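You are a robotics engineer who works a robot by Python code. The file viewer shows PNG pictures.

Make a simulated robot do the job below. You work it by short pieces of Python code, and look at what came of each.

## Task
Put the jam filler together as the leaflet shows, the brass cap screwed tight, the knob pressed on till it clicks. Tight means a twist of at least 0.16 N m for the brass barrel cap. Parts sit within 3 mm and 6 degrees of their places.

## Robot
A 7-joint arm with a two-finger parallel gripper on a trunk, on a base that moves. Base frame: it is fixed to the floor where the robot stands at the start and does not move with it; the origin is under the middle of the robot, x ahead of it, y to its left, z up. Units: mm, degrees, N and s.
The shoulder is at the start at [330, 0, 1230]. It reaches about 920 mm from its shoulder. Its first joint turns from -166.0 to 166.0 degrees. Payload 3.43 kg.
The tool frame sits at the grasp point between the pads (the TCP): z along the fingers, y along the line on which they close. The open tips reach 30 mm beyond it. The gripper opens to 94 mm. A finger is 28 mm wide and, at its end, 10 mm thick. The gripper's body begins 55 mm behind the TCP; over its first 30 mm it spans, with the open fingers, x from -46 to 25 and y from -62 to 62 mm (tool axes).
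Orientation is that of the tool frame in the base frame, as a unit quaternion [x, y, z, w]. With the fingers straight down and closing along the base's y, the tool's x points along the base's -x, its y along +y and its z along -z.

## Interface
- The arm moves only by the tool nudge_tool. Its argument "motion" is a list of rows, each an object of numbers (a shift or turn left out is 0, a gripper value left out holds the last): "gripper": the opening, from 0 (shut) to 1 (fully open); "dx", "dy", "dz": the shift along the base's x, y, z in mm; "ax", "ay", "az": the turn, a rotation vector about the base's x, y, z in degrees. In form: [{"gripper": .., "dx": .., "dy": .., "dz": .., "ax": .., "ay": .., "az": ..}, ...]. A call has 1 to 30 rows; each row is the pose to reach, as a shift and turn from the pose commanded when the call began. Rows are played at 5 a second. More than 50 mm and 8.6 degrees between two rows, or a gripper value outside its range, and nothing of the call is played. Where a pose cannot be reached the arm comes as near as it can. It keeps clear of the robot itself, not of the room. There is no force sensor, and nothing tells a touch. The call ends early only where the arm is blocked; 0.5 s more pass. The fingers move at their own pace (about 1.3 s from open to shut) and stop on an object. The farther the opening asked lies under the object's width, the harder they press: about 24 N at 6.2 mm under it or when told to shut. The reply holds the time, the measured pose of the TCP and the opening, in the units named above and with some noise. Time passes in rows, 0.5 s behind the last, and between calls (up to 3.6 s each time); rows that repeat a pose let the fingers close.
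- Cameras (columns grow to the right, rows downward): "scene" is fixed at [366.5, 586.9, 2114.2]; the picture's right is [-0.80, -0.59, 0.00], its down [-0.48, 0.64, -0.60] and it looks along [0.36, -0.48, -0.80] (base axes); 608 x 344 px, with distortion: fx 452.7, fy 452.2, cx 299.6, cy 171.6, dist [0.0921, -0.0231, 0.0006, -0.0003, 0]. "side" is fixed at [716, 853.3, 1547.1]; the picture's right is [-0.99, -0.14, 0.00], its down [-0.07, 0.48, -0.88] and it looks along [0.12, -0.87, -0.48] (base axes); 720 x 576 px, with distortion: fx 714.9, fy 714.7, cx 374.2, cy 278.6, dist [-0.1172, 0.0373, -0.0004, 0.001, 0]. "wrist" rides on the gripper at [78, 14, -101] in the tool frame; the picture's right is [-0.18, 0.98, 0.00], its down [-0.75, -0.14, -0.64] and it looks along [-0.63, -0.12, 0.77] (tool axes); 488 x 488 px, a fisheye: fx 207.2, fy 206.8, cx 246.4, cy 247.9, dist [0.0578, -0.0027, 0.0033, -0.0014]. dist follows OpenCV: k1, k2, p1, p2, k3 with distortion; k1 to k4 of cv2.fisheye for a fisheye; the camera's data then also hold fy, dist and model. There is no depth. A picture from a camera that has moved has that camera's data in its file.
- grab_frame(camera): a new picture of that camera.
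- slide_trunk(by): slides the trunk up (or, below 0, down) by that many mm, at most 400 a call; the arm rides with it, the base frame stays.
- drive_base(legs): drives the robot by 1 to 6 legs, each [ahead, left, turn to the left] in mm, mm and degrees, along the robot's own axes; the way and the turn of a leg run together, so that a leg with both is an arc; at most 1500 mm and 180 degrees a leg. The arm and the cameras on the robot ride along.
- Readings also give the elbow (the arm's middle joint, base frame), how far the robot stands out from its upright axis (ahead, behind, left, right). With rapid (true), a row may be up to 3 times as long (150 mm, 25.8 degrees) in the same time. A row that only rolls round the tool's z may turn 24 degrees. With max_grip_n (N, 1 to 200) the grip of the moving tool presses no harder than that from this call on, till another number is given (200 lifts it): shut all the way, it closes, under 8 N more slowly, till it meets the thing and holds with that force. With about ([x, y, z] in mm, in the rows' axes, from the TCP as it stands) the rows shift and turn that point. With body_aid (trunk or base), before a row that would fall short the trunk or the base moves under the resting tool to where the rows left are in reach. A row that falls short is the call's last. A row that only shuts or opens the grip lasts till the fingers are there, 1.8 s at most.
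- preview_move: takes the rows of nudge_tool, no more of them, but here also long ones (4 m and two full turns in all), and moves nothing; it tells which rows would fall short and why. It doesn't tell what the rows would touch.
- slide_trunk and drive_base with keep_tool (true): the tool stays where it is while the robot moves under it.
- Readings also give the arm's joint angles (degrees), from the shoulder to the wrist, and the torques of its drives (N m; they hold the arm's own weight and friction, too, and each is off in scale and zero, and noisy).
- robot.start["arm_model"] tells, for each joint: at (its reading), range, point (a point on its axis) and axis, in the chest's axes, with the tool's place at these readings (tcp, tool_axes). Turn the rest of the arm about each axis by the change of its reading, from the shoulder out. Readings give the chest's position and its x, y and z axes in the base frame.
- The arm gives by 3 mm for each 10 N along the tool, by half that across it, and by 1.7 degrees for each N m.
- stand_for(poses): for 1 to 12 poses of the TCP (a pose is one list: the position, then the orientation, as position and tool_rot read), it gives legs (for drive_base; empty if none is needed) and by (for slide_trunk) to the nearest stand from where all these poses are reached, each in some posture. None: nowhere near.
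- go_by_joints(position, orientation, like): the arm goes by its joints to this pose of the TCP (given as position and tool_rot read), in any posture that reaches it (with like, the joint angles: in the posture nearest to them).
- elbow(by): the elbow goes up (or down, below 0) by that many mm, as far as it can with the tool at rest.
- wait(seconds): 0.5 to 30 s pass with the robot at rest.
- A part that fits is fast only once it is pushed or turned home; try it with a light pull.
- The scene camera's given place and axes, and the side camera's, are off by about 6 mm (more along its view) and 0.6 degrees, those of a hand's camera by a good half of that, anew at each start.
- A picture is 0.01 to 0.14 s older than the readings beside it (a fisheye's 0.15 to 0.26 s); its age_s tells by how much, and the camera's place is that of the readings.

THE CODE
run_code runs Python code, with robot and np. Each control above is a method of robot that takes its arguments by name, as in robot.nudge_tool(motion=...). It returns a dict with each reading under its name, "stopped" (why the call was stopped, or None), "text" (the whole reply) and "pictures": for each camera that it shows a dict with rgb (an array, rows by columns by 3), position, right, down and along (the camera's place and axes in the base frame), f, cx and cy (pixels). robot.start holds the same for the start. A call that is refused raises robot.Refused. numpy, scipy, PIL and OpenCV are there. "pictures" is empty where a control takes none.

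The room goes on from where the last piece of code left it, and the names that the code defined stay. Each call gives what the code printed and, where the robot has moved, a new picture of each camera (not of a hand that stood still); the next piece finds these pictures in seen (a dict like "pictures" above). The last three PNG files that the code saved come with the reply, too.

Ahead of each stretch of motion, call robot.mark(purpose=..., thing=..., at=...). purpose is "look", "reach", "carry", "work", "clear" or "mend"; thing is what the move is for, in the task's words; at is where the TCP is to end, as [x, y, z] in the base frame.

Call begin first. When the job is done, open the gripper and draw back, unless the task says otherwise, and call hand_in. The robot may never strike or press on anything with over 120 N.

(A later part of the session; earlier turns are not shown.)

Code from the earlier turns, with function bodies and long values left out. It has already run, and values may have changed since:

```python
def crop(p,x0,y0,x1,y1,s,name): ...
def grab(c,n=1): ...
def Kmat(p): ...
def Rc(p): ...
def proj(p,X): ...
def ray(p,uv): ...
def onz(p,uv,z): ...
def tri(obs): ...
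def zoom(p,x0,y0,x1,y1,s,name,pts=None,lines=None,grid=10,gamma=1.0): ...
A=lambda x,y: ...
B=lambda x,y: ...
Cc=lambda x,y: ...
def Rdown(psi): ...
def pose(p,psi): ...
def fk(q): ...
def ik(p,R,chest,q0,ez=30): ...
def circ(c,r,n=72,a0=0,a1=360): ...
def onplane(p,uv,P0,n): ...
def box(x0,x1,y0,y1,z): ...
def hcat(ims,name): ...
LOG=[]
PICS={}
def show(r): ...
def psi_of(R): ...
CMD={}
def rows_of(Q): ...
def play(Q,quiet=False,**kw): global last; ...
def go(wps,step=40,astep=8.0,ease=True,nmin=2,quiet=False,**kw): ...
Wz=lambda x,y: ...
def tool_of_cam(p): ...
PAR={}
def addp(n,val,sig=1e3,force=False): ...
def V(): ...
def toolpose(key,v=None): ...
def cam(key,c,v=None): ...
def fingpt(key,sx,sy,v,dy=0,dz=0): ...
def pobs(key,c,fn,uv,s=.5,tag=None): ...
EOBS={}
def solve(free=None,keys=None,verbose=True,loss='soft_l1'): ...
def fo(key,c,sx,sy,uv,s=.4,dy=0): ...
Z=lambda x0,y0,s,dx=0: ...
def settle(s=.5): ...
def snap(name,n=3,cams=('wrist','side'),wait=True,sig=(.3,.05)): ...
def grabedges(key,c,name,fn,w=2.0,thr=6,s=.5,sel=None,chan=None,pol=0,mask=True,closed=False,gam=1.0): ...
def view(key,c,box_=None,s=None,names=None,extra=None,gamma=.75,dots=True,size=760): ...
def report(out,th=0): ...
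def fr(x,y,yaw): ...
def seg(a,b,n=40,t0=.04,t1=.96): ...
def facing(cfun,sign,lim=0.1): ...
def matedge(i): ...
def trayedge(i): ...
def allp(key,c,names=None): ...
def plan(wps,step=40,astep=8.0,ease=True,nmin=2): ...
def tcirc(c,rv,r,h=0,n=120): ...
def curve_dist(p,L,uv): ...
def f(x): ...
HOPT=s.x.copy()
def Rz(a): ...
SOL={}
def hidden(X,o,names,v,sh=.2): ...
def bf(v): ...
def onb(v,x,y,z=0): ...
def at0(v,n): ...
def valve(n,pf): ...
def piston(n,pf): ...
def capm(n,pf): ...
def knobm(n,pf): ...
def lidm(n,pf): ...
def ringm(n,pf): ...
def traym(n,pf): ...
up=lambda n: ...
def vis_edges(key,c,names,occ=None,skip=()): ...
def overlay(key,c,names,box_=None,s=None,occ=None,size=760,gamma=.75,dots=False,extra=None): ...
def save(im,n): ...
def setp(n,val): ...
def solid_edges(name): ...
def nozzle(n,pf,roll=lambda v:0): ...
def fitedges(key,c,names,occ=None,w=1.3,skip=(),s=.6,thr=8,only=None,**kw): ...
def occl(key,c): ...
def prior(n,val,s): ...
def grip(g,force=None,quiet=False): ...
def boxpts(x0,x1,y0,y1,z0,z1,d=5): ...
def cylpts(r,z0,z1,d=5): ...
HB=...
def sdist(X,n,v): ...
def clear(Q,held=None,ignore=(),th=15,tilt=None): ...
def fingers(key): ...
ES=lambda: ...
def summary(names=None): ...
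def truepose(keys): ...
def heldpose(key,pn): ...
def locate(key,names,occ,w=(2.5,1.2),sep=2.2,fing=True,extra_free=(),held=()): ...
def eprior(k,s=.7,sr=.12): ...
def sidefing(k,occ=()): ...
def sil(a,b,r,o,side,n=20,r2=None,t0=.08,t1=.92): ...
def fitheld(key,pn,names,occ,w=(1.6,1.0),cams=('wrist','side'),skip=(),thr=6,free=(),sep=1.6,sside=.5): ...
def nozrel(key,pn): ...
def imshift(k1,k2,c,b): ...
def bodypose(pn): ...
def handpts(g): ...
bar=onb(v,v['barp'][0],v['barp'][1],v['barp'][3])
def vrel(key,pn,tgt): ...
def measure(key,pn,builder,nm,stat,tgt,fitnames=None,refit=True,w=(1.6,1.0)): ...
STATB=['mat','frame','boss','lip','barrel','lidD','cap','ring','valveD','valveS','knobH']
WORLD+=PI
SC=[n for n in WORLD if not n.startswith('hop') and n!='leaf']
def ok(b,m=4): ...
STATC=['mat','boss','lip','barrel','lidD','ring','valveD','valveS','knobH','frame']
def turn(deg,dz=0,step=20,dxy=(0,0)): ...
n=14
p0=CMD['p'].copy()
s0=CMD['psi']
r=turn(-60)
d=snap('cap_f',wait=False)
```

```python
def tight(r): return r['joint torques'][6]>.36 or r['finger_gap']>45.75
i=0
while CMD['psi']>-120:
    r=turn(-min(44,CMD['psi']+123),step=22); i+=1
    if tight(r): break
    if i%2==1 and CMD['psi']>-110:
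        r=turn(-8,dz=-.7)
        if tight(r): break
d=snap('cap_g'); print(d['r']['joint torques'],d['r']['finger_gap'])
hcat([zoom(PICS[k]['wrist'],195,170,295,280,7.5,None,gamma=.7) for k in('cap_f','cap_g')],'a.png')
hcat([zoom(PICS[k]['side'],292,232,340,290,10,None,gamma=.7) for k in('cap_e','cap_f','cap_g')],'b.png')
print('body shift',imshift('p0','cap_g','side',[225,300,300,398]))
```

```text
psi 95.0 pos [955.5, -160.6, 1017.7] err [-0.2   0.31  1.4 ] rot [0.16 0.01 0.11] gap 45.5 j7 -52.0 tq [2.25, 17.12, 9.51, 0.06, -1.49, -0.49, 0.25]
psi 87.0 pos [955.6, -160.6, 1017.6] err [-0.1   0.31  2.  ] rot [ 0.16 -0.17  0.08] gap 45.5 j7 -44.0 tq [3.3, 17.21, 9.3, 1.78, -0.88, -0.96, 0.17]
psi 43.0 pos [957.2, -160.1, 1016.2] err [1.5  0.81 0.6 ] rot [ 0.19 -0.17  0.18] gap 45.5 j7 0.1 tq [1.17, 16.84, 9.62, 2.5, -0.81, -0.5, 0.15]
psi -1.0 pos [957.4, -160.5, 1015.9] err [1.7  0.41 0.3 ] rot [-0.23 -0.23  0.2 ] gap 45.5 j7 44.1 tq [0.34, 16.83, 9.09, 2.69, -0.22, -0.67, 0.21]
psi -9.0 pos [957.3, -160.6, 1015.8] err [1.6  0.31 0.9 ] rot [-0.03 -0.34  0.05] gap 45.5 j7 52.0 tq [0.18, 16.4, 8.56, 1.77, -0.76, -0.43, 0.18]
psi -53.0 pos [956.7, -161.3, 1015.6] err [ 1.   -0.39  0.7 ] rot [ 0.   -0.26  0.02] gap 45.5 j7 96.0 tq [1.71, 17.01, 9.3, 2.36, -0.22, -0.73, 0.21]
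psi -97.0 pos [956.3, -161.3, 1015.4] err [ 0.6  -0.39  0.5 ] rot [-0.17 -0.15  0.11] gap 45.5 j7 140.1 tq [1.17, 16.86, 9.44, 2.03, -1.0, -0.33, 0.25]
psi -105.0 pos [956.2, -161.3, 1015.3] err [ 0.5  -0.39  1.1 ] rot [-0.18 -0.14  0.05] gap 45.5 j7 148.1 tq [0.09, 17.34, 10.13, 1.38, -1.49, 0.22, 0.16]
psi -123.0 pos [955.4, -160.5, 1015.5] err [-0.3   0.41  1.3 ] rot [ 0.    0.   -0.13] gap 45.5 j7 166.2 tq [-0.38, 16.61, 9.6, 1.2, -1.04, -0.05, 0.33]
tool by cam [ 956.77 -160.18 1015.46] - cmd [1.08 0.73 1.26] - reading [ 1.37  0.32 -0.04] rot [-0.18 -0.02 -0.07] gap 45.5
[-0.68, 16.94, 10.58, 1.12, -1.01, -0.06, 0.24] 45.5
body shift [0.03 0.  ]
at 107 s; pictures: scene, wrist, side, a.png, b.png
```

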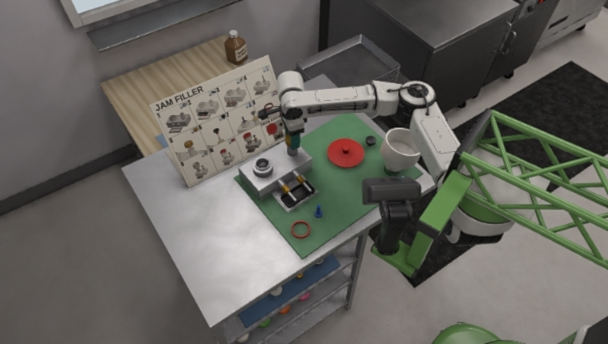

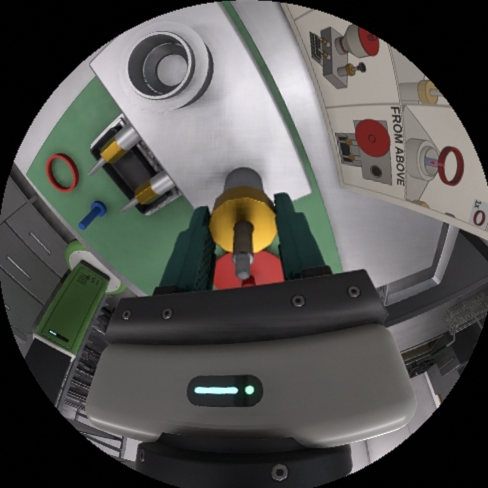

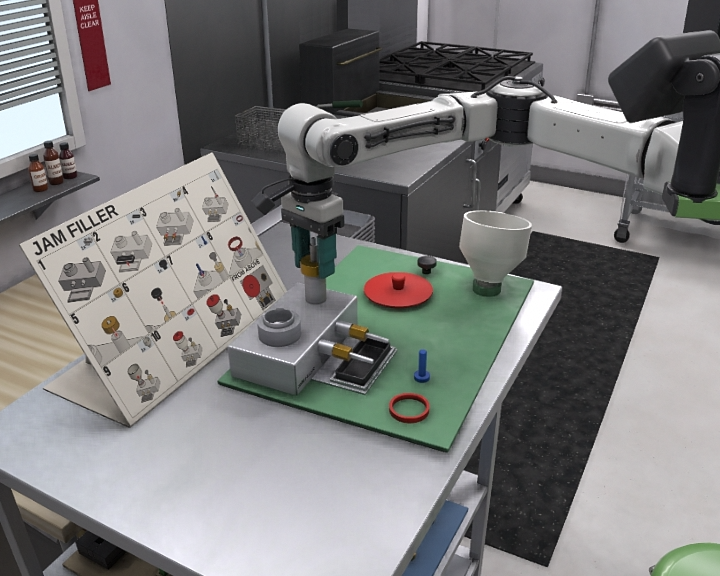

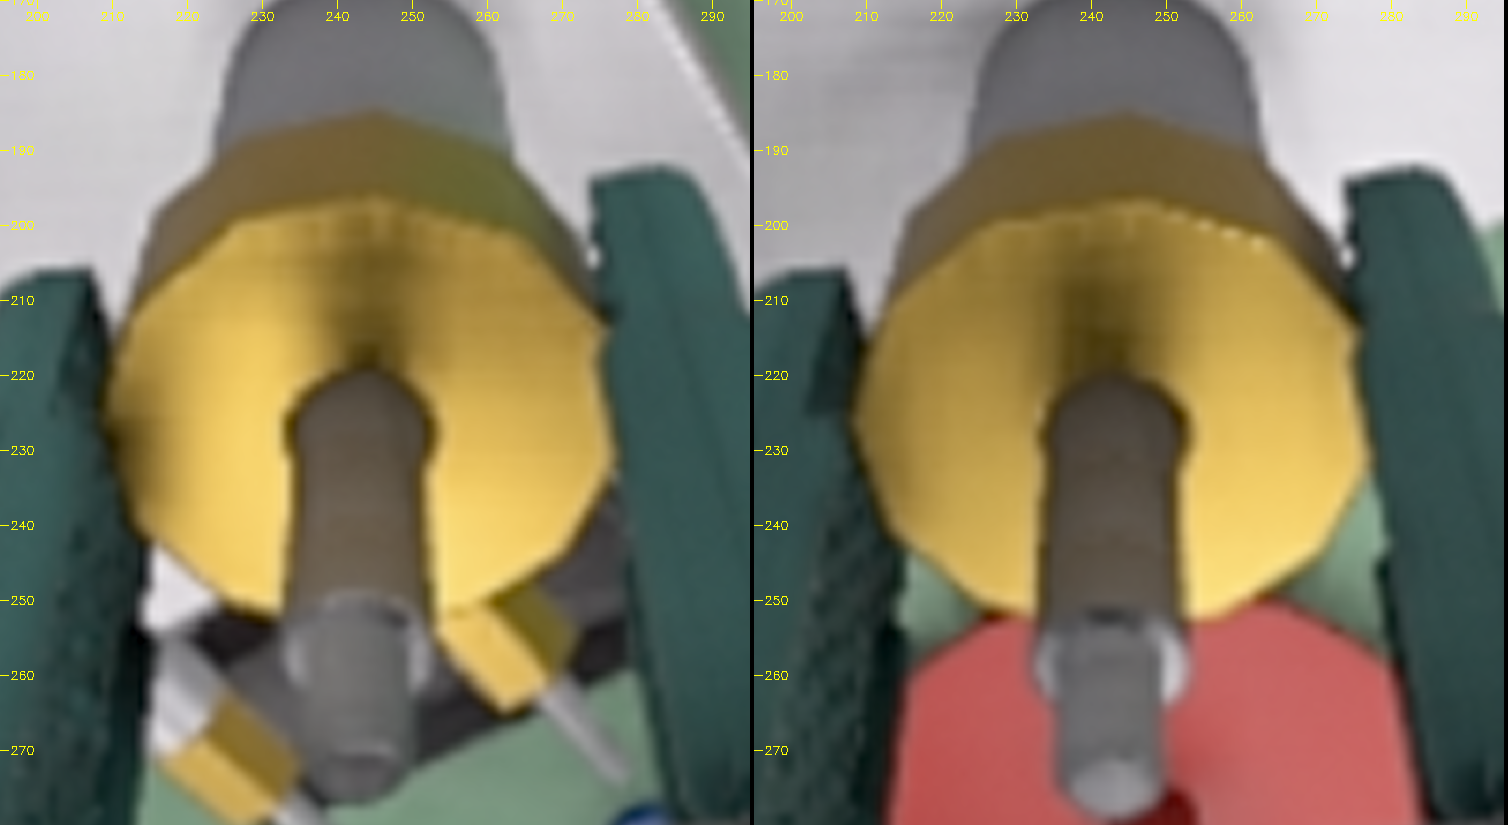

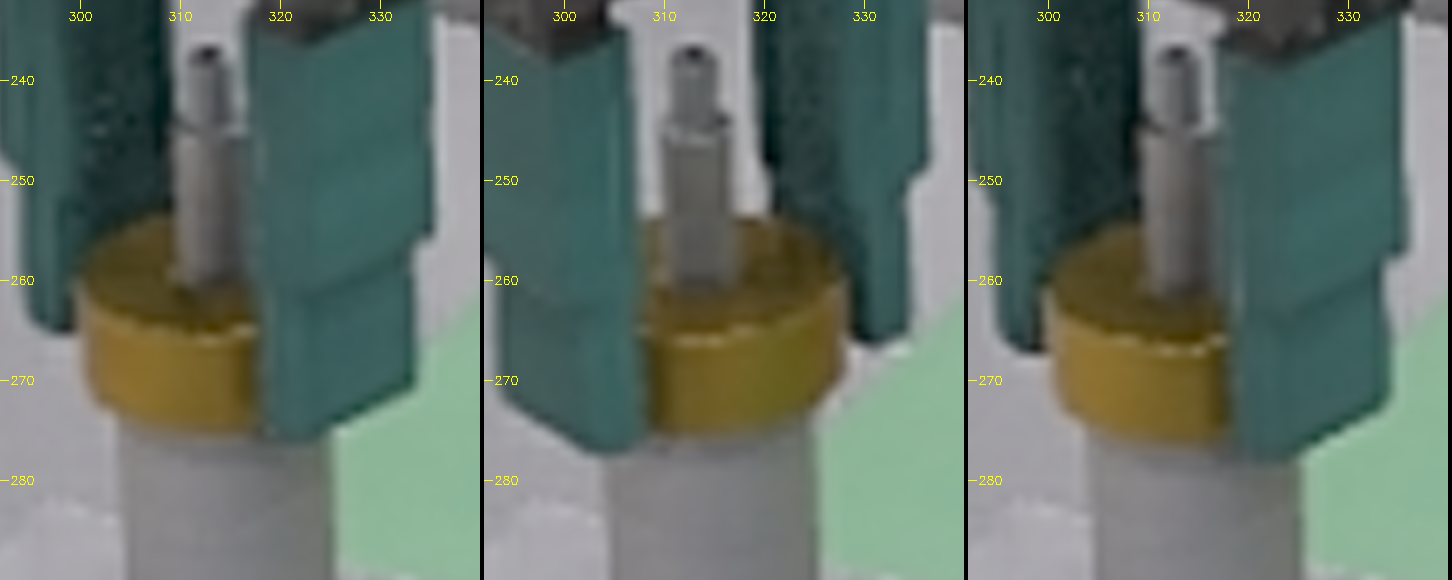

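```python
grip(56,quiet=True)
n=9; p0=CMD['p']+[0,0,0]; s0=CMD['psi']
r=play([np.r_[p0,s0+210*(i+1)/n,56] for i in range(n)])
grip(0,16)
r=turn(-8,dz=-1.)
while CMD['psi']>-120 and not tight(r):
    r=turn(-min(30,CMD['psi']+123),step=15)
d=snap('cap_h'); print(d['r']['joint torques'],d['r']['finger_gap'])
hcat([zoom(PICS[k]['wrist'],195,170,295,280,7.5,None,gamma=.7) for k in('cap_g','cap_h')],'a.png')
hcat([zoom(PICS[k]['side'],292,232,340,290,10,None,gamma=.7) for k in('cap_f','cap_g','cap_h')],'b.png')
print('body shift',imshift('p0','cap_h','side',[225,300,300,398]))
```

```text
{'stopped': None, 't': 110.3, 'position': [956.3, -161.6, 1015.8], 'tool_rot': [-0.69, 0.724, 0.002, 0.0], 'finger_gap': 56.3, 'joint angles': [47.9, 90.0, -90.6, 90.8, 90.1, -89.4, -44.2], 'joint torques': [-0.75, 18.03, 10.83, 1.84, -1.0, -0.17, 0.19], 'elbow': [649.4, -312.1, 1224.3]}
cmd [ 955.7  -160.91 1014.2 ] 87.0 err [ 0.6  -0.69  1.6 ] rot err [0.17 0.16 0.25]
{'stopped': None, 't': 111.2, 'position': [956.1, -161.6, 1015.4], 'tool_rot': [-0.69, 0.724, 0.002, 0.0], 'finger_gap': 45.4, 'joint angles': [47.9, 90.0, -90.6, 90.7, 90.2, -89.5, -44.3], 'joint torques': [-0.42, 18.61, 11.35, 2.29, -1.33, 0.09, 0.22], 'elbow': [646.5, -310.1, 1226.7]}
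cmd [ 955.7  -160.91 1014.2 ] 87.0 err [ 0.4  -0.69  1.2 ] rot err [0.17 0.16 0.25]
psi 79.0 pos [956.1, -161.6, 1015.4] err [ 0.4  -0.69  2.2 ] rot [0.02 0.16 0.13] gap 45.4 j7 -36.3 tq [-0.15, 18.09, 10.98, 1.72, -1.17, 0.03, 0.26]
psi 49.0 pos [956.3, -160.5, 1013.8] err [0.6  0.41 0.6 ] rot [ 0.26 -0.01  0.03] gap 45.4 j7 -6.0 tq [-0.65, 18.0, 10.46, 0.94, -1.21, -0.15, 0.18]
psi 19.0 pos [956.1, -160.3, 1013.6] err [0.4  0.61 0.4 ] rot [ 0.24 -0.08  0.11] gap 45.4 j7 24.0 tq [1.56, 17.3, 10.2, 1.96, -0.64, -0.43, 0.18]
psi -11.0 pos [956.0, -160.1, 1013.5] err [0.3  0.81 0.3 ] rot [ 0.09 -0.24 -0.14] gap 45.4 j7 54.3 tq [-1.07, 17.4, 9.89, 1.62, -0.5, -0.48, 0.2]
psi -41.0 pos [955.5, -160.7, 1013.9] err [-0.2   0.21  0.7 ] rot [ 0.03 -0.25 -0.22] gap 45.4 j7 84.4 tq [1.82, 18.14, 9.33, 1.67, -0.86, -0.58, 0.28]
psi -71.0 pos [955.6, -160.6, 1013.7] err [-0.1   0.31  0.5 ] rot [-0.13 -0.19 -0.04] gap 45.2 j7 114.4 tq [1.2, 18.19, 10.69, 1.74, -0.93, -0.51, 0.21]
psi -101.0 pos [955.8, -160.5, 1013.6] err [0.1  0.41 0.4 ] rot [-0.34 -0.13 -0.12] gap 45.2 j7 144.4 tq [1.13, 18.58, 10.86, 1.63, -0.79, -0.67, 0.27]
psi -123.0 pos [956.0, -160.6, 1013.4] err [0.3  0.31 0.2 ] rot [-0.31  0.09 -0.03] gap 45.2 j7 166.2 tq [-0.53, 20.01, 12.43, 0.48, -1.91, 0.05, 0.11]
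tool by cam [ 957.09 -159.61 1014.43] - cmd [1.39 1.3  1.23] - reading [-0.01  0.59  0.83] rot [-0.13  0.21  0.05] gap 45.2
[0.33, 20.06, 12.43, 1.39, -1.74, 0.07, 0.13] 45.2
body shift [ 0.01 -0.02]
at 118 s; pictures: scene, wrist, side, a.png, b.png
```

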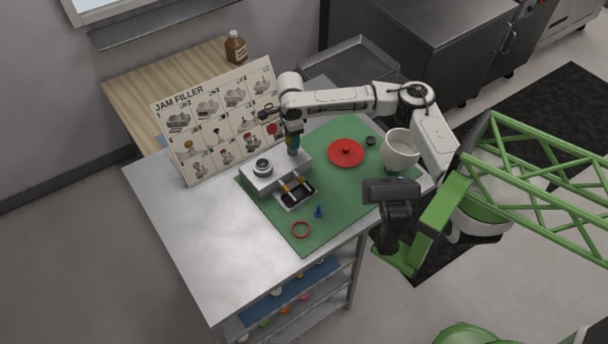

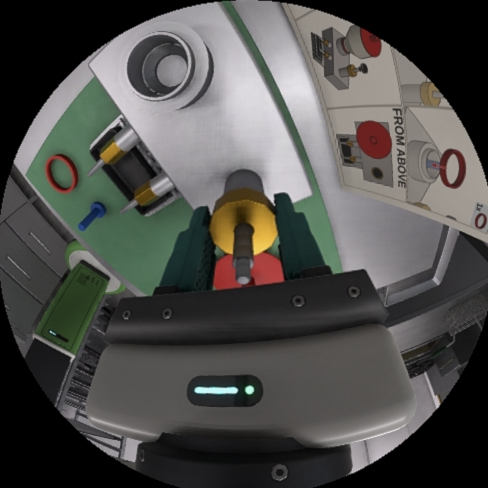

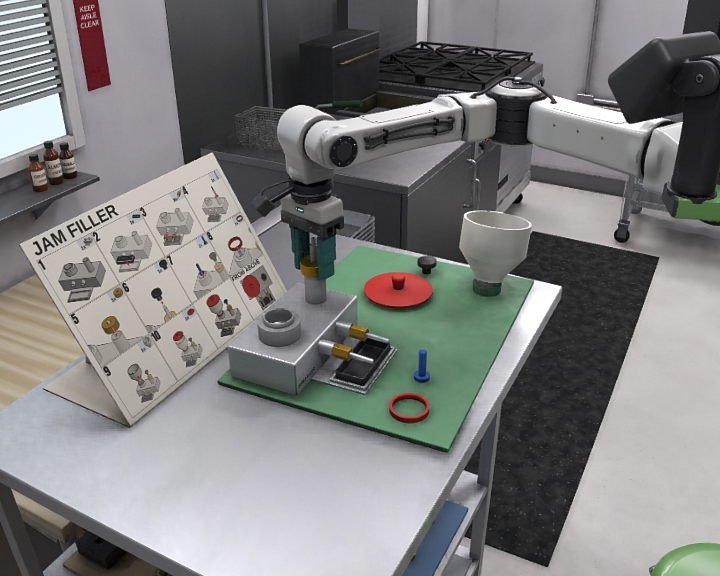

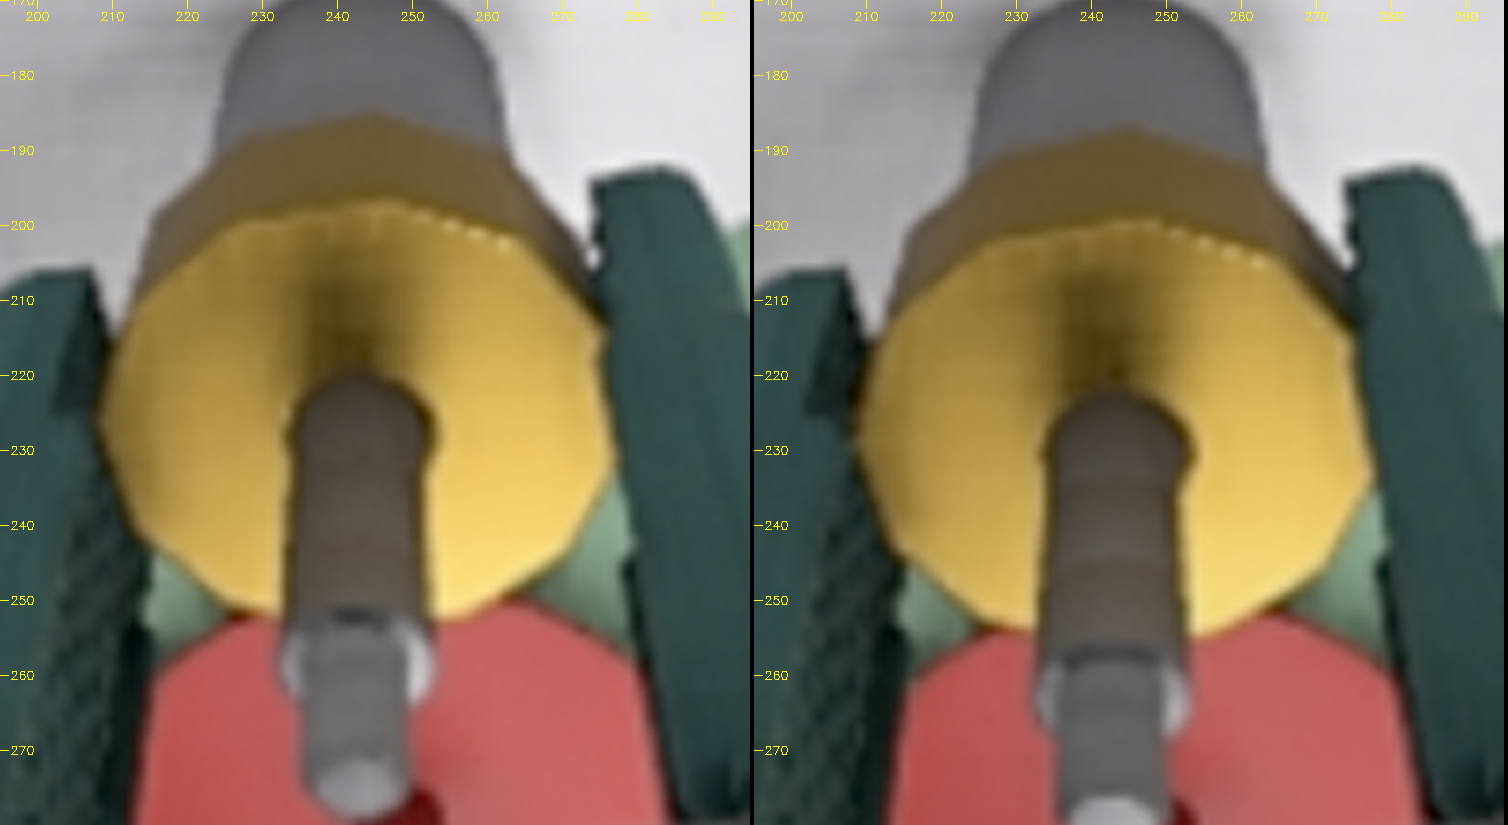

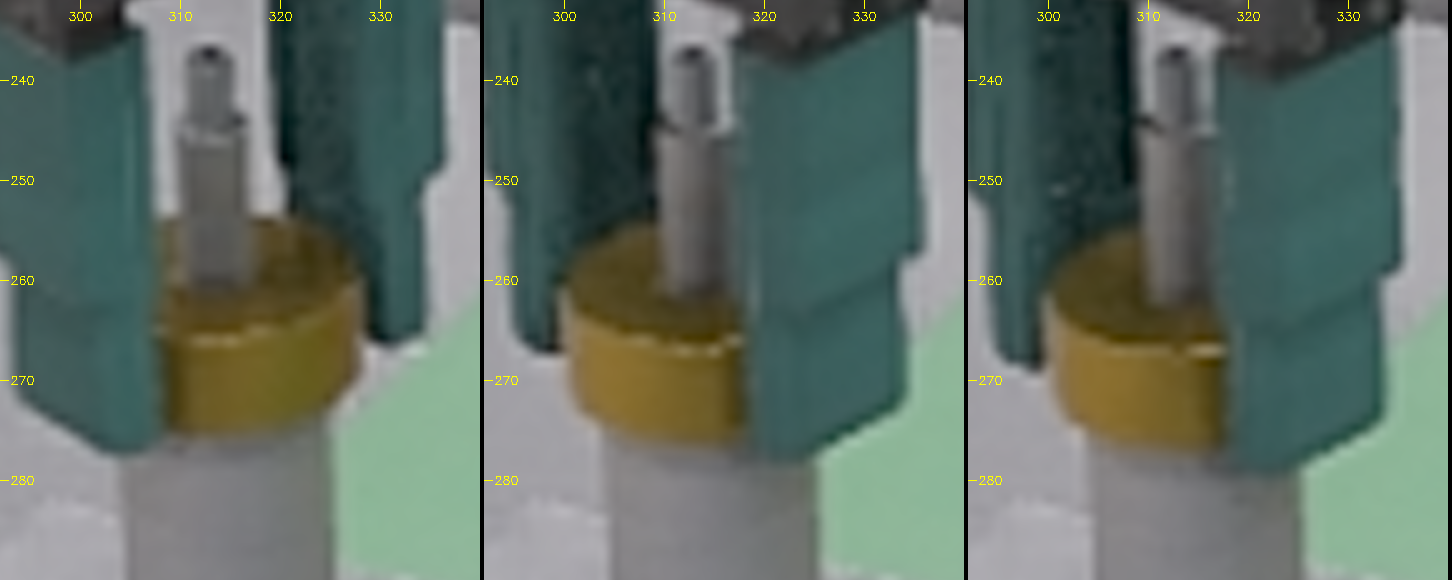

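```python
grip(56,quiet=True)
n=14; p0=CMD['p']+[0,0,0]; s0=CMD['psi']
r=play([np.r_[p0,s0+330*(i+1)/n,56] for i in range(n)])
grip(0,16)
r=turn(-8,dz=-1.3); i=0
while CMD['psi']>-120 and not tight(r):
    r=turn(-min(40,CMD['psi']+123),step=20); i+=1
    if i==3 and not tight(r): r=turn(-8,dz=-.8)
d=snap('cap_i'); print(d['r']['joint torques'],d['r']['finger_gap'])
hcat([zoom(PICS[k]['wrist'],195,170,295,280,7.5,None,gamma=.7) for k in('cap_h','cap_i')],'a.png')
hcat([zoom(PICS[k]['side'],292,232,340,290,10,None,gamma=.7) for k in('cap_g','cap_h','cap_i')],'b.png')
print('body shift',imshift('p0','cap_i','side',[225,300,300,398]))
```

```text
{'stopped': None, 't': 123.4, 'position': [956.1, -161.9, 1013.3], 'tool_rot': [0.972, 0.233, -0.002, -0.002], 'finger_gap': 56.2, 'joint angles': [48.0, 90.0, -90.7, 91.0, 90.2, -89.5, -163.9], 'joint torques': [-0.62, 17.47, 10.33, 1.67, -1.07, -0.01, 0.32], 'elbow': [649.0, -313.1, 1225.5]}
cmd [ 955.7  -160.91 1013.2 ] 207.0 err [ 0.4  -0.99  0.1 ] rot err [ 0.17  0.28 -0.04]
{'stopped': None, 't': 124.6, 'position': [954.3, -161.5, 1014.5], 'tool_rot': [0.972, 0.233, -0.002, -0.001], 'finger_gap': 45.3, 'joint angles': [48.0, 89.9, -90.7, 91.0, 90.1, -89.4, -164.0], 'joint torques': [-0.03, 17.85, 10.19, 1.69, -1.09, -0.01, 0.2], 'elbow': [646.0, -312.4, 1223.3]}
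cmd [ 955.7  -160.91 1013.2 ] 207.0 err [-1.4  -0.59  1.3 ] rot err [ 0.06  0.25 -0.04]
psi 199.0 pos [954.3, -161.4, 1014.5] err [-1.4  -0.49  2.6 ] rot [-0.02  0.11  0.34] gap 45.2 j7 -156.2 tq [-0.31, 16.83, 10.1, 2.02, -1.19, 0.07, 0.21]
psi 159.0 pos [954.4, -160.6, 1013.6] err [-1.3   0.31  1.7 ] rot [ 0.15  0.2  -0.2 ] gap 45.2 j7 -115.7 tq [1.04, 16.73, 8.7, 2.17, -0.53, -0.64, 0.23]
psi 119.0 pos [954.9, -160.1, 1013.4] err [-0.8   0.81  1.5 ] rot [ 0.26 -0.02  0.17] gap 45.2 j7 -76.0 tq [2.97, 16.99, 9.13, 0.88, -1.23, -0.4, 0.27]
psi 79.0 pos [956.6, -159.3, 1013.7] err [0.9  1.61 1.8 ] rot [ 0.16 -0.02 -0.2 ] gap 45.4 j7 -35.7 tq [1.68, 17.61, 9.31, 0.24, -1.27, -0.49, 0.29]
psi 71.0 pos [956.8, -159.4, 1013.6] err [1.1  1.51 2.5 ] rot [ 0.23 -0.12  0.04] gap 45.3 j7 -28.0 tq [2.4, 16.35, 8.36, 0.88, -1.28, -0.42, 0.26]
psi 31.0 pos [955.8, -160.9, 1012.6] err [0.1  0.01 1.5 ] rot [ 0.09 -0.33  0.1 ] gap 45.5 j7 12.1 tq [1.99, 16.18, 8.3, 2.22, -0.43, -0.81, 0.3]
psi -9.0 pos [957.3, -159.8, 1012.4] err [1.6  1.11 1.3 ] rot [-0.14 -0.33  0.62] gap 45.5 j7 51.6 tq [-0.42, 15.82, 9.25, 2.49, -0.06, -0.37, 0.46]
tool by cam [ 958.65 -161.67 1012.28] - cmd [ 2.96 -0.76  1.18] - reading [ 1.45 -1.77 -0.12] rot [ 0.05 -0.39  0.37] gap 45.5
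[-0.16, 16.06, 9.3, 2.47, -0.08, -0.37, 0.35] 45.5
body shift [ 0.04 -0.01]
at 130 s; pictures: scene, wrist, side, a.png, b.png
```

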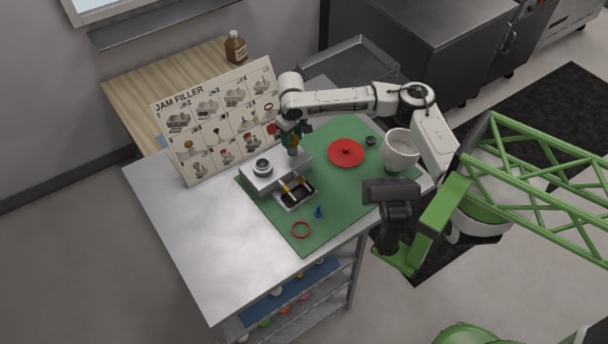

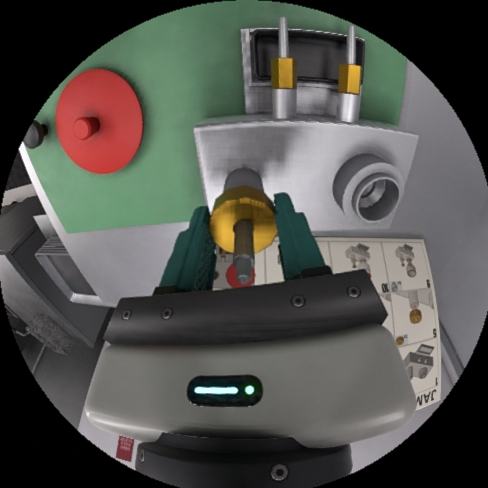

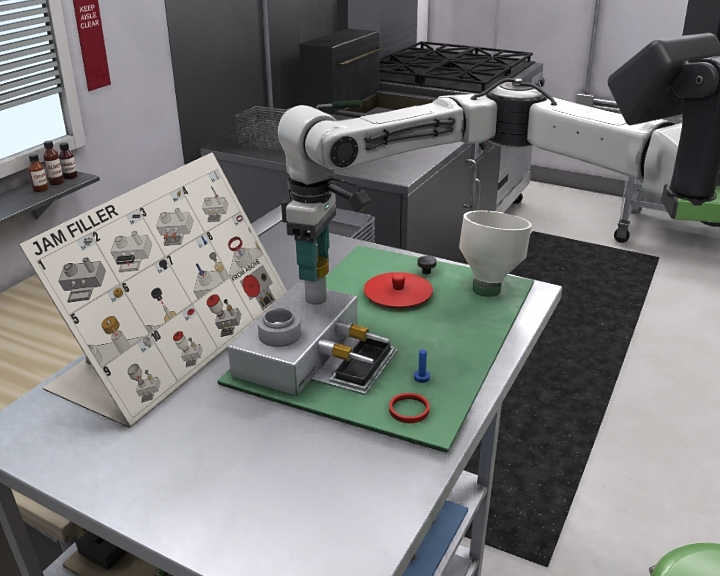

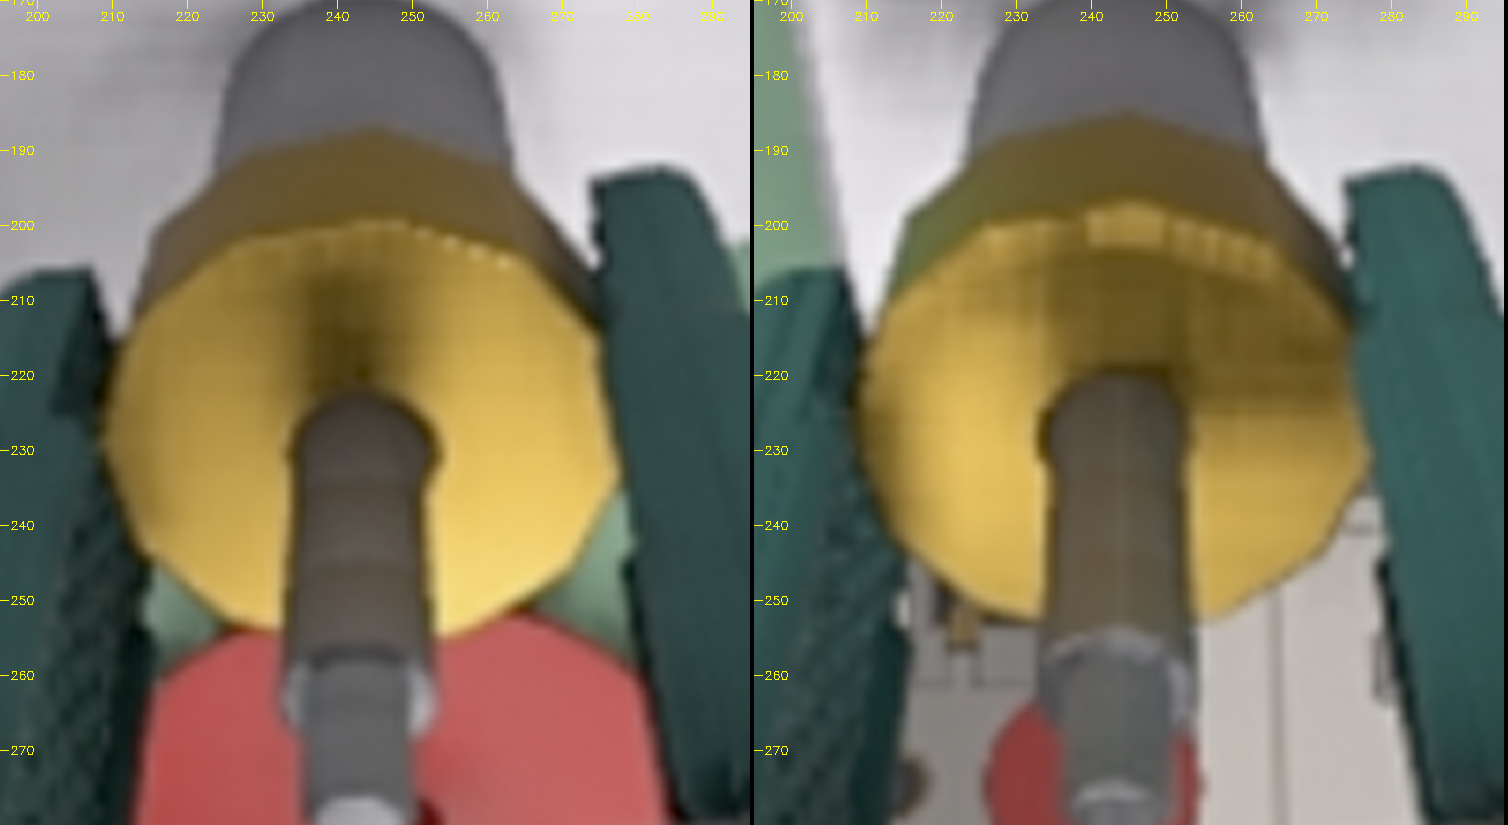

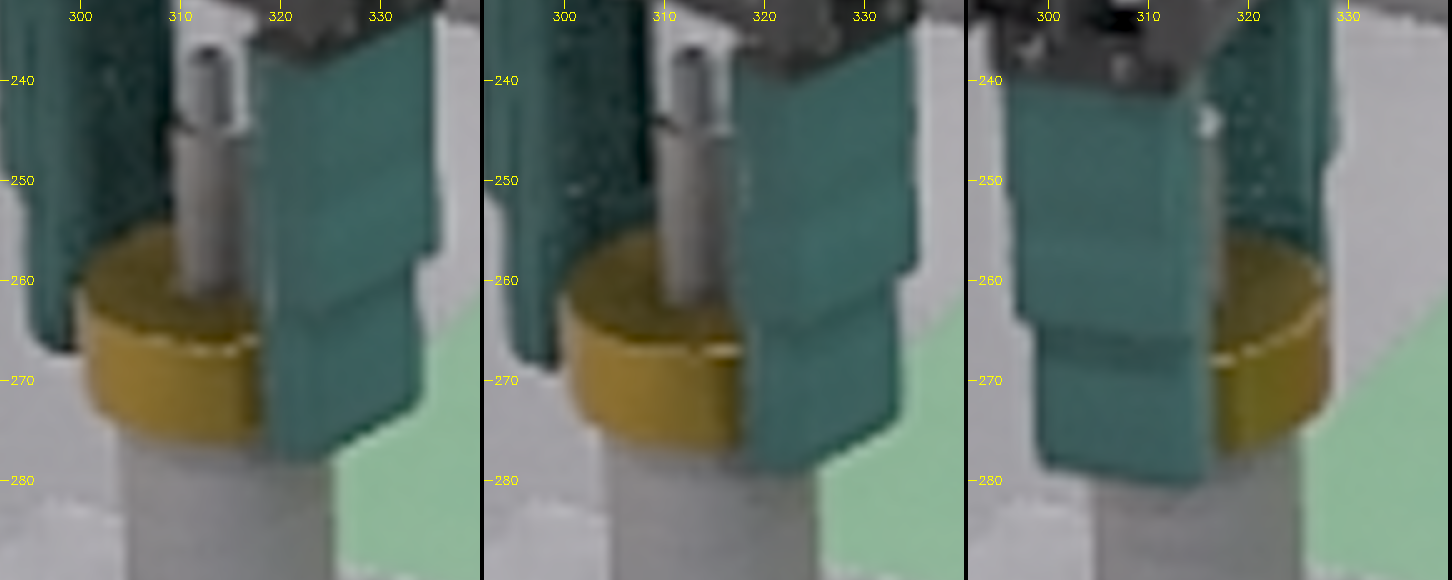

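```python
import inspect
robot.mark(purpose='work',thing='brass barrel cap',at=[955.7,-160.9,1011.1])
for i in range(3):
    r=turn(-8)
    if r['joint torques'][6]>.62 or r['finger_gap']>46.3: break
d=snap('cap_t1',sig=(1,.12))
print(imshift('p0','cap_t1','side',[225,300,300,398]), LOG[-1][1]['joint torques'])
```

```text
psi -17.0 pos [954.3, -159.5, 1010.7] err [-1.4   1.41 -0.4 ] rot [-0.05 -0.34  0.2 ] gap 46.3 j7 60.0 tq [-0.59, 17.65, 10.65, 1.33, -0.98, 0.04, 0.42]
psi -25.0 pos [954.5, -159.5, 1010.4] err [-1.2   1.41 -0.7 ] rot [0.   0.   0.63] gap 47.0 j7 67.7 tq [-0.72, 17.93, 11.24, 1.38, -0.87, -0.04, 0.43]
tool by cam [ 956.09 -160.64 1011.8 ] - cmd [0.39 0.27 0.7 ] - reading [ 1.59 -1.14  1.4 ] rot [-0.15 -0.16  0.51] gap 46.8
[ 0.03 -0.02] [-0.81, 18.25, 10.72, 1.38, -0.98, -0.06, 0.24]
at 132 s; pictures: scene, wrist, side
```

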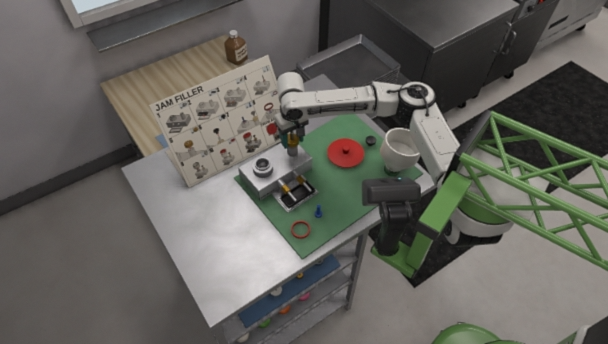

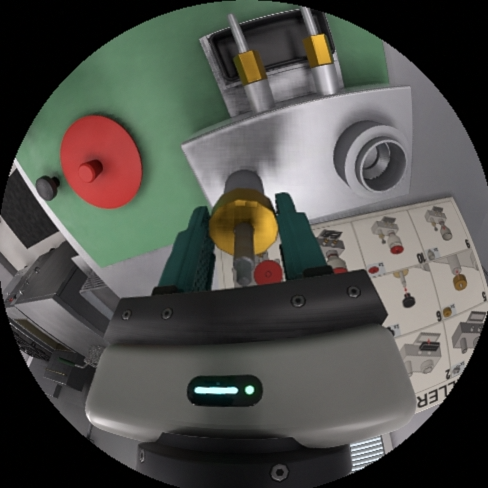

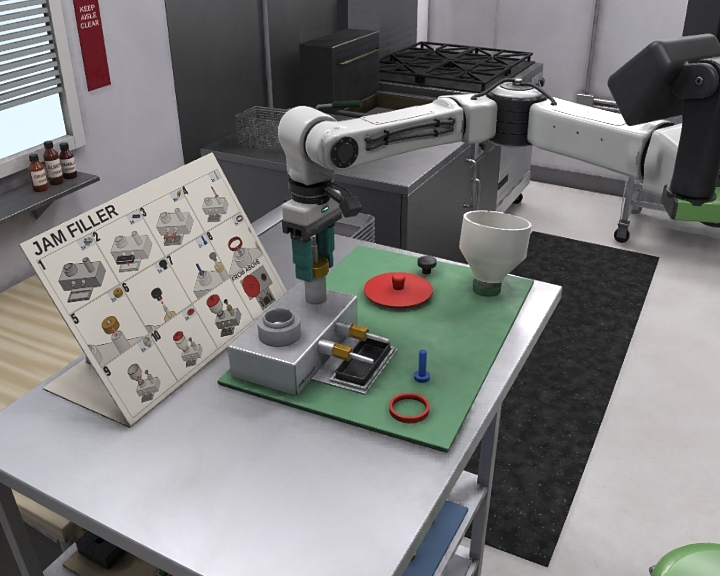

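```python
robot.mark(purpose='work',thing='brass barrel cap',at=[955.7,-160.9,1011.1])
p0=CMD['p'].copy()
r=play([np.r_[p0,-29,0],np.r_[p0,-34,0]],max_grip_n=26)
for i in range(2):
    if r['joint torques'][6]>.62: break
    r=turn(-7)
d=snap('cap_t2',sig=(1,.12))
print(imshift('p0','cap_t2','side',[225,300,300,398]), LOG[-1][1]['joint torques'])
a=[zoom(PICS[k]['wrist'],190,160,300,290,5,None) if False else None for k in ('cap_t1','cap_t2')]
```

```text
{'stopped': None, 't': 133.3, 'position': [954.2, -159.4, 1010.2], 'tool_rot': [0.291, 0.957, 0.001, 0.001], 'finger_gap': 46.4, 'joint angles': [48.1, 89.2, -89.8, 91.3, 89.2, -90.2, 77.0], 'joint torques': [2.82, 18.01, 9.73, 0.71, -1.1, -0.61, 0.36], 'elbow': [646.0, -311.7, 1215.1]}
cmd [ 955.7  -160.91 1011.1 ] -34.0 err [-1.5   1.51 -0.9 ] rot err [ 0.08 -0.14  0.17]
psi -41.0 pos [956.8, -160.0, 1012.2] err [1.1  0.91 1.1 ] rot [0.04 0.11 0.4 ] gap 45.5 j7 83.8 tq [1.72, 17.01, 9.53, 1.1, -0.65, -0.53, 0.4]
psi -48.0 pos [955.9, -159.5, 1010.9] err [ 0.2   1.41 -0.2 ] rot [-0.05 -0.1   0.97] gap 46.2 j7 90.3 tq [4.64, 17.66, 9.86, -0.07, -1.21, -0.69, 0.6]
tool by cam [ 956.23 -159.8  1011.65] - cmd [0.54 1.1  0.55] - reading [ 0.33 -0.2   0.75] rot [ 0.15 -0.3   0.93] gap 46.6
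[ 0.04 -0.01] [4.65, 18.27, 10.2, 0.28, -1.29, -0.91, 0.46]
at 135 s; pictures: scene, wrist, side
```

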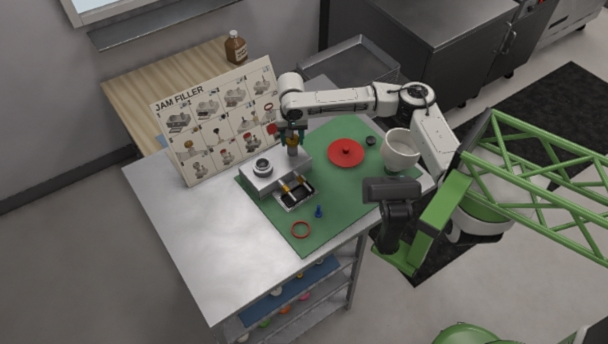

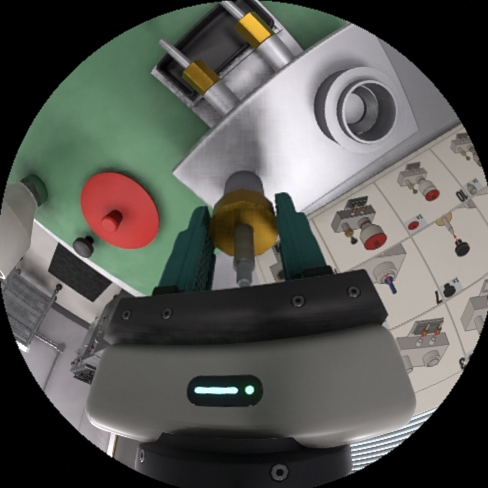

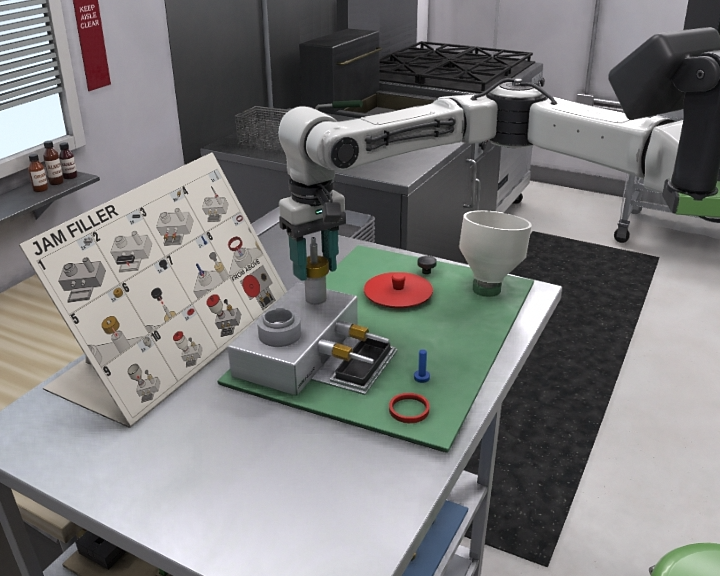

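```python
print(WORLD); print(STATC); print(STATB); print(HOPT)
v=V(); print({k:np.round(v[k],2) for k in v if not k.startswith('e_') and not k.startswith('c_')})
```

```text
['body', 'plate', 'frame', 'portL', 'portR', 'boss', 'lip', 'barrel', 'mat', 'valveD', 'valveS', 'knobS', 'knobH', 'lidD', 'lidK', 'ring', 'trayS', 'hopA', 'hopB', 'hopC', 'leaf', 'nRB', 'nRS', 'nRT', 'nLB', 'nLS', 'nLT', 'pinH', 'pinR', 'pinT']
['mat', 'boss', 'lip', 'barrel', 'lidD', 'ring', 'valveD', 'valveS', 'knobH', 'frame']
['mat', 'frame', 'boss', 'lip', 'barrel', 'lidD', 'cap', 'ring', 'valveD', 'valveS', 'knobH']
[ 656.51 -365.75 1003.21   10.64   -4.22]
{'side': array([-0.25,  1.23,  2.37, -0.15,  0.16,  0.  ]), 'scene': array([-1.5 ,  0.97, -3.93, -0.49, -0.16, -0.07]), 'wrist': array([ 1.26, -0.85,  1.32, -0.33,  0.4 ,  0.21]), 'fing': array([13.44,  0.8 , 29.93,  0.09,  0.46]), 'matFL': array([716.34, 107.91, 870.61]), 'matBL': array([1079.95,    5.6 ,  867.31]), 'matFR': array([ 574.2 , -390.39,  866.2 ]), 'matBR': array([ 937.98, -498.17,  865.56]), 'bodyFL': array([948.19,  25.19, 928.89]), 'bodyBL': array([1058.11,   -1.8 ,  931.46]), 'bodyFR': array([ 889.5 , -181.25,  928.96]), 'barrel': array([ 955.81, -160.78,  993.83]), 'sock': array([988.71, -45.13, 963.78]), 'plateFL': array([854.48, -12.95, 860.58]), 'plateFR': array([ 818.63, -134.63,  864.2 ]), 'cap': array([ 952.36, -297.15,  888.07]), 'rodtip': array([ 890.48, -390.19,  985.3 ]), 'knob': array([ 784.  , -388.69,  898.07]), 'lidknob': array([ 831.58, -303.99,  904.48]), 'hop': array([ 666.18, -339.34, 1003.34]), 'valve': array([771.64, -62.26, 914.19]), 'ring': array([777.67,  35.96, 878.26]), 'n1tip': array([ 775.  , -153.87,  872.94]), 'n1end': array([799.48, -49.5 , 882.13]), 'n2end': array([679.11, -61.84, 881.34]),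 'port1': array([912.33, -65.93, 902.76]), 'port2': array([ 896.14, -126.96,  901.31]), 'leafTL': array([1312.52,   74.48, 1125.57]), 'leafTR': array([1173.32, -319.99, 1124.2 ]), 'leafBL': array([1174.56,  122.92,  862.39]), 'z0': array([870.47]), 'mat': array([ 827.37, -191.65,  -16.15,  188.95,  256.54]), 'lid': array([ 832., -304.,  877.,   62.]), 'hopper': array([ 666. , -339. , 1003. ,   63. ,   58.5]), 'ringp': array([779. ,  34.6, 876. ,  27.5,  22.5]), 'tray': array([ 700. , -221. ,  -27.5,   56. ,   25. ,  885. ]), 'body': array([917.24, -76.77, -15.95]), 'bdim': array([117.  , 108.  ,  59.15]), 'plate': array([91.34, 63.71,  2.58]), 'frame': array([-60.16,  29.  ,  59.36,   8.02]), 'ports': array([29.95, 43.47, 24.89, 10.5 ,  7.66]), 'sockp': array([60.08, 50.03, 32.96, 26.98, 24.11, 34.9 , 21.17]), 'barp': array([ 60.02, -69.73,  17.82, 124.1 ,  14.12]), 'n1p': array([787.38, -84.76,  70.33]), 'n2p': array([714.66, -70.93, 164.05]), 'nd': array([12.84,  9.39,  5.82, 36.82,  3.55, 51.5 ]), 'valvep': array([765.7 , -43.81]), 'vd': array([11.92,  7.02,  5.74, 50.96]), 'pistp': array([ 891.29, -391.6 ]), 'pd': array([ 12.6,  29.2,   5.8, 102.5,   3.6, 114. ]), 'capp': array([ 952.35, -297.75]), 'cd': array([22.9, 16.9,  6.2]), 'knobp': array([ 784.72, -389.59]), 'kd': array([ 7.96, 17.61, 18.29, 27.12]), 'lidp': array([ 830.87, -301.3 ]), 'ld': array([63.91,  7.  ,  9.86, 11.  , 34.  ]), 'rp': array([777.81,  34.69]), 'rd': array([29.43,  8.33, 25.22]), 'trp': array([ 700.56, -220.34,  -27.1 ]), 'td': array([54.01, 23.84, 16.12]), 'frFR': array([ 815., -110.,  875.]), 'frFL': array([850.,   2., 875.]), 'frBL': array([903., -12., 875.]), 'frBR': array([ 868., -125.,  875.]), 'n2tip': array([770., -88., 878.]), 'fd': array([13.74,  0.79,  9.74,  2.  , 14.  ]), 'fw':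 array([3.]), 'held_tray': array([-1.2,  0. , 22.3]), 'h_tray': array([  1.3,   0. , -37.6,   0. ,   0. ,   0. ]), 'trs': array([-60.3,   0.4,   0. ]), 'h_n2': array([  3.53,   0.48, -24.16,  -0.83,   0.06,  -0.39]), 'nRp': array([-38.08, -29.95,  41.38,   1.46,  -1.8 ,  -0.58]), 'nLp': array([-38.1 ,  29.95,  41.6 ,   0.  ,  -2.  ,   0.  ]), 'h_n1': array([  6.08,   0.57, -24.4 ,   0.88,   0.42,  -0.36]), 'h_pist': array([  -0.79,    0.37, -107.41,   -0.21,    0.26,    0.  ]), 'pin': array([ 60.03, -69.73,  59.2 ,  -0.14,   0.22,   0.  ]), 'h_cap': array([ -0.52,   0.47, -32.63,   0.02,  -0.01,   0.  ]), 'h_cap_c': array([ -0.13,   0.54, -31.65,   0.02,  -0.06,   0.  ]), 'h_cap_d': array([  0.1 ,   0.57, -31.94,  -0.08,  -0.27,   0.  ])}
at 135 s; pictures: none, as the robot has not moved
```

```python
addp('cin',[60.02,-69.73,111.5,0,0,0],[.3,.3,2,.3,.3,.01],force=True)
CI=capm('capin',bodypose('cin')); WORLD+=CI
SC=[n for n in WORLD if not n.startswith('hop') and n!='leaf']
v=V(); kp=v['knobp']; z0=870.5
for n in ('hopA','hopB','hopC'): print(n,SOL[n][1](v))
print(HB.min(0),HB.max(0))
for ps in range(-120,100,15):
    X=handpts(50)@Rdown(ps).as_matrix().T+np.r_[kp,z0+38]
    print(ps,{n:round(float(sdist(X,n,v).min()),1) for n in('hopA','hopB','hopC','lidD','lidK')})
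sp=PICS['p0']['side']
a=zoom(PICS['cap_t2']['side'],15,145,300,430,3.6,'a.png',grid=0)
a=zoom(PICS['cap_t2']['wrist'],260,170,488,460,4,None,grid=0); save(np.ascontiguousarray(a[::-1,::-1]),'b.png')
```

```text
hopA (array([ 656.51, -365.75, 1003.21]), array([[ 1.  , -0.01, -0.07],
       [-0.01,  0.98, -0.18],
       [ 0.07,  0.18,  0.98]]), (63.5, -64, 0, 58))
hopB (array([ 656.51, -365.75, 1003.21]), array([[ 1.  , -0.01, -0.07],
       [-0.01,  0.98, -0.18],
       [ 0.07,  0.18,  0.98]]), (48, -100, -64))
hopC (array([ 666., -340.,  869.]), array([[1., 0., 0.],
       [0., 1., 0.],
       [0., 0., 1.]]), (30, 0, 45))
[ -85.    -84.38 -260.  ] [ 95.    84.38 -55.  ]
-120 {'hopA': 8.9, 'hopB': 34.2, 'hopC': 57.1, 'lidD': 24.1, 'lidK': 76.1}
-105 {'hopA': 13.6, 'hopB': 35.7, 'hopC': 57.0, 'lidD': 19.4, 'lidK': 71.3}
-90 {'hopA': 9.7, 'hopB': 31.4, 'hopC': 55.5, 'lidD': 11.2, 'lidK': 62.5}
-75 {'hopA': 6.5, 'hopB': 31.0, 'hopC': 58.4, 'lidD': 3.6, 'lidK': 53.3}
-60 {'hopA': 10.2, 'hopB': 35.9, 'hopC': 65.0, 'lidD': -1.0, 'lidK': 47.1}
-45 {'hopA': 5.6, 'hopB': 45.1, 'hopC': 74.3, 'lidD': -1.0, 'lidK': 45.6}
-30 {'hopA': -2.2, 'hopB': 45.0, 'hopC': 78.7, 'lidD': 0.3, 'lidK': 48.1}
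-15 {'hopA': -2.7, 'hopB': 44.7, 'hopC': 78.5, 'lidD': -1.0, 'lidK': 46.2}
0 {'hopA': -2.1, 'hopB': 48.5, 'hopC': 74.1, 'lidD': -1.0, 'lidK': 46.1}
15 {'hopA': -2.2, 'hopB': 40.1, 'hopC': 64.8, 'lidD': 1.7, 'lidK': 50.9}
30 {'hopA': -1.8, 'hopB': 32.3, 'hopC': 58.3, 'lidD': 8.5, 'lidK': 59.3}
45 {'hopA': 6.6, 'hopB': 30.6, 'hopC': 55.5, 'lidD': 17.2, 'lidK': 69.1}
60 {'hopA': 8.9, 'hopB': 34.2, 'hopC': 57.1, 'lidD': 24.1, 'lidK': 76.1}
75 {'hopA': 13.6, 'hopB': 35.7, 'hopC': 57.0, 'lidD': 19.4, 'lidK': 71.3}
90 {'hopA': 9.7, 'hopB': 31.4, 'hopC': 55.5, 'lidD': 11.2, 'lidK': 62.5}
at 135 s; pictures: a.png, b.png
```

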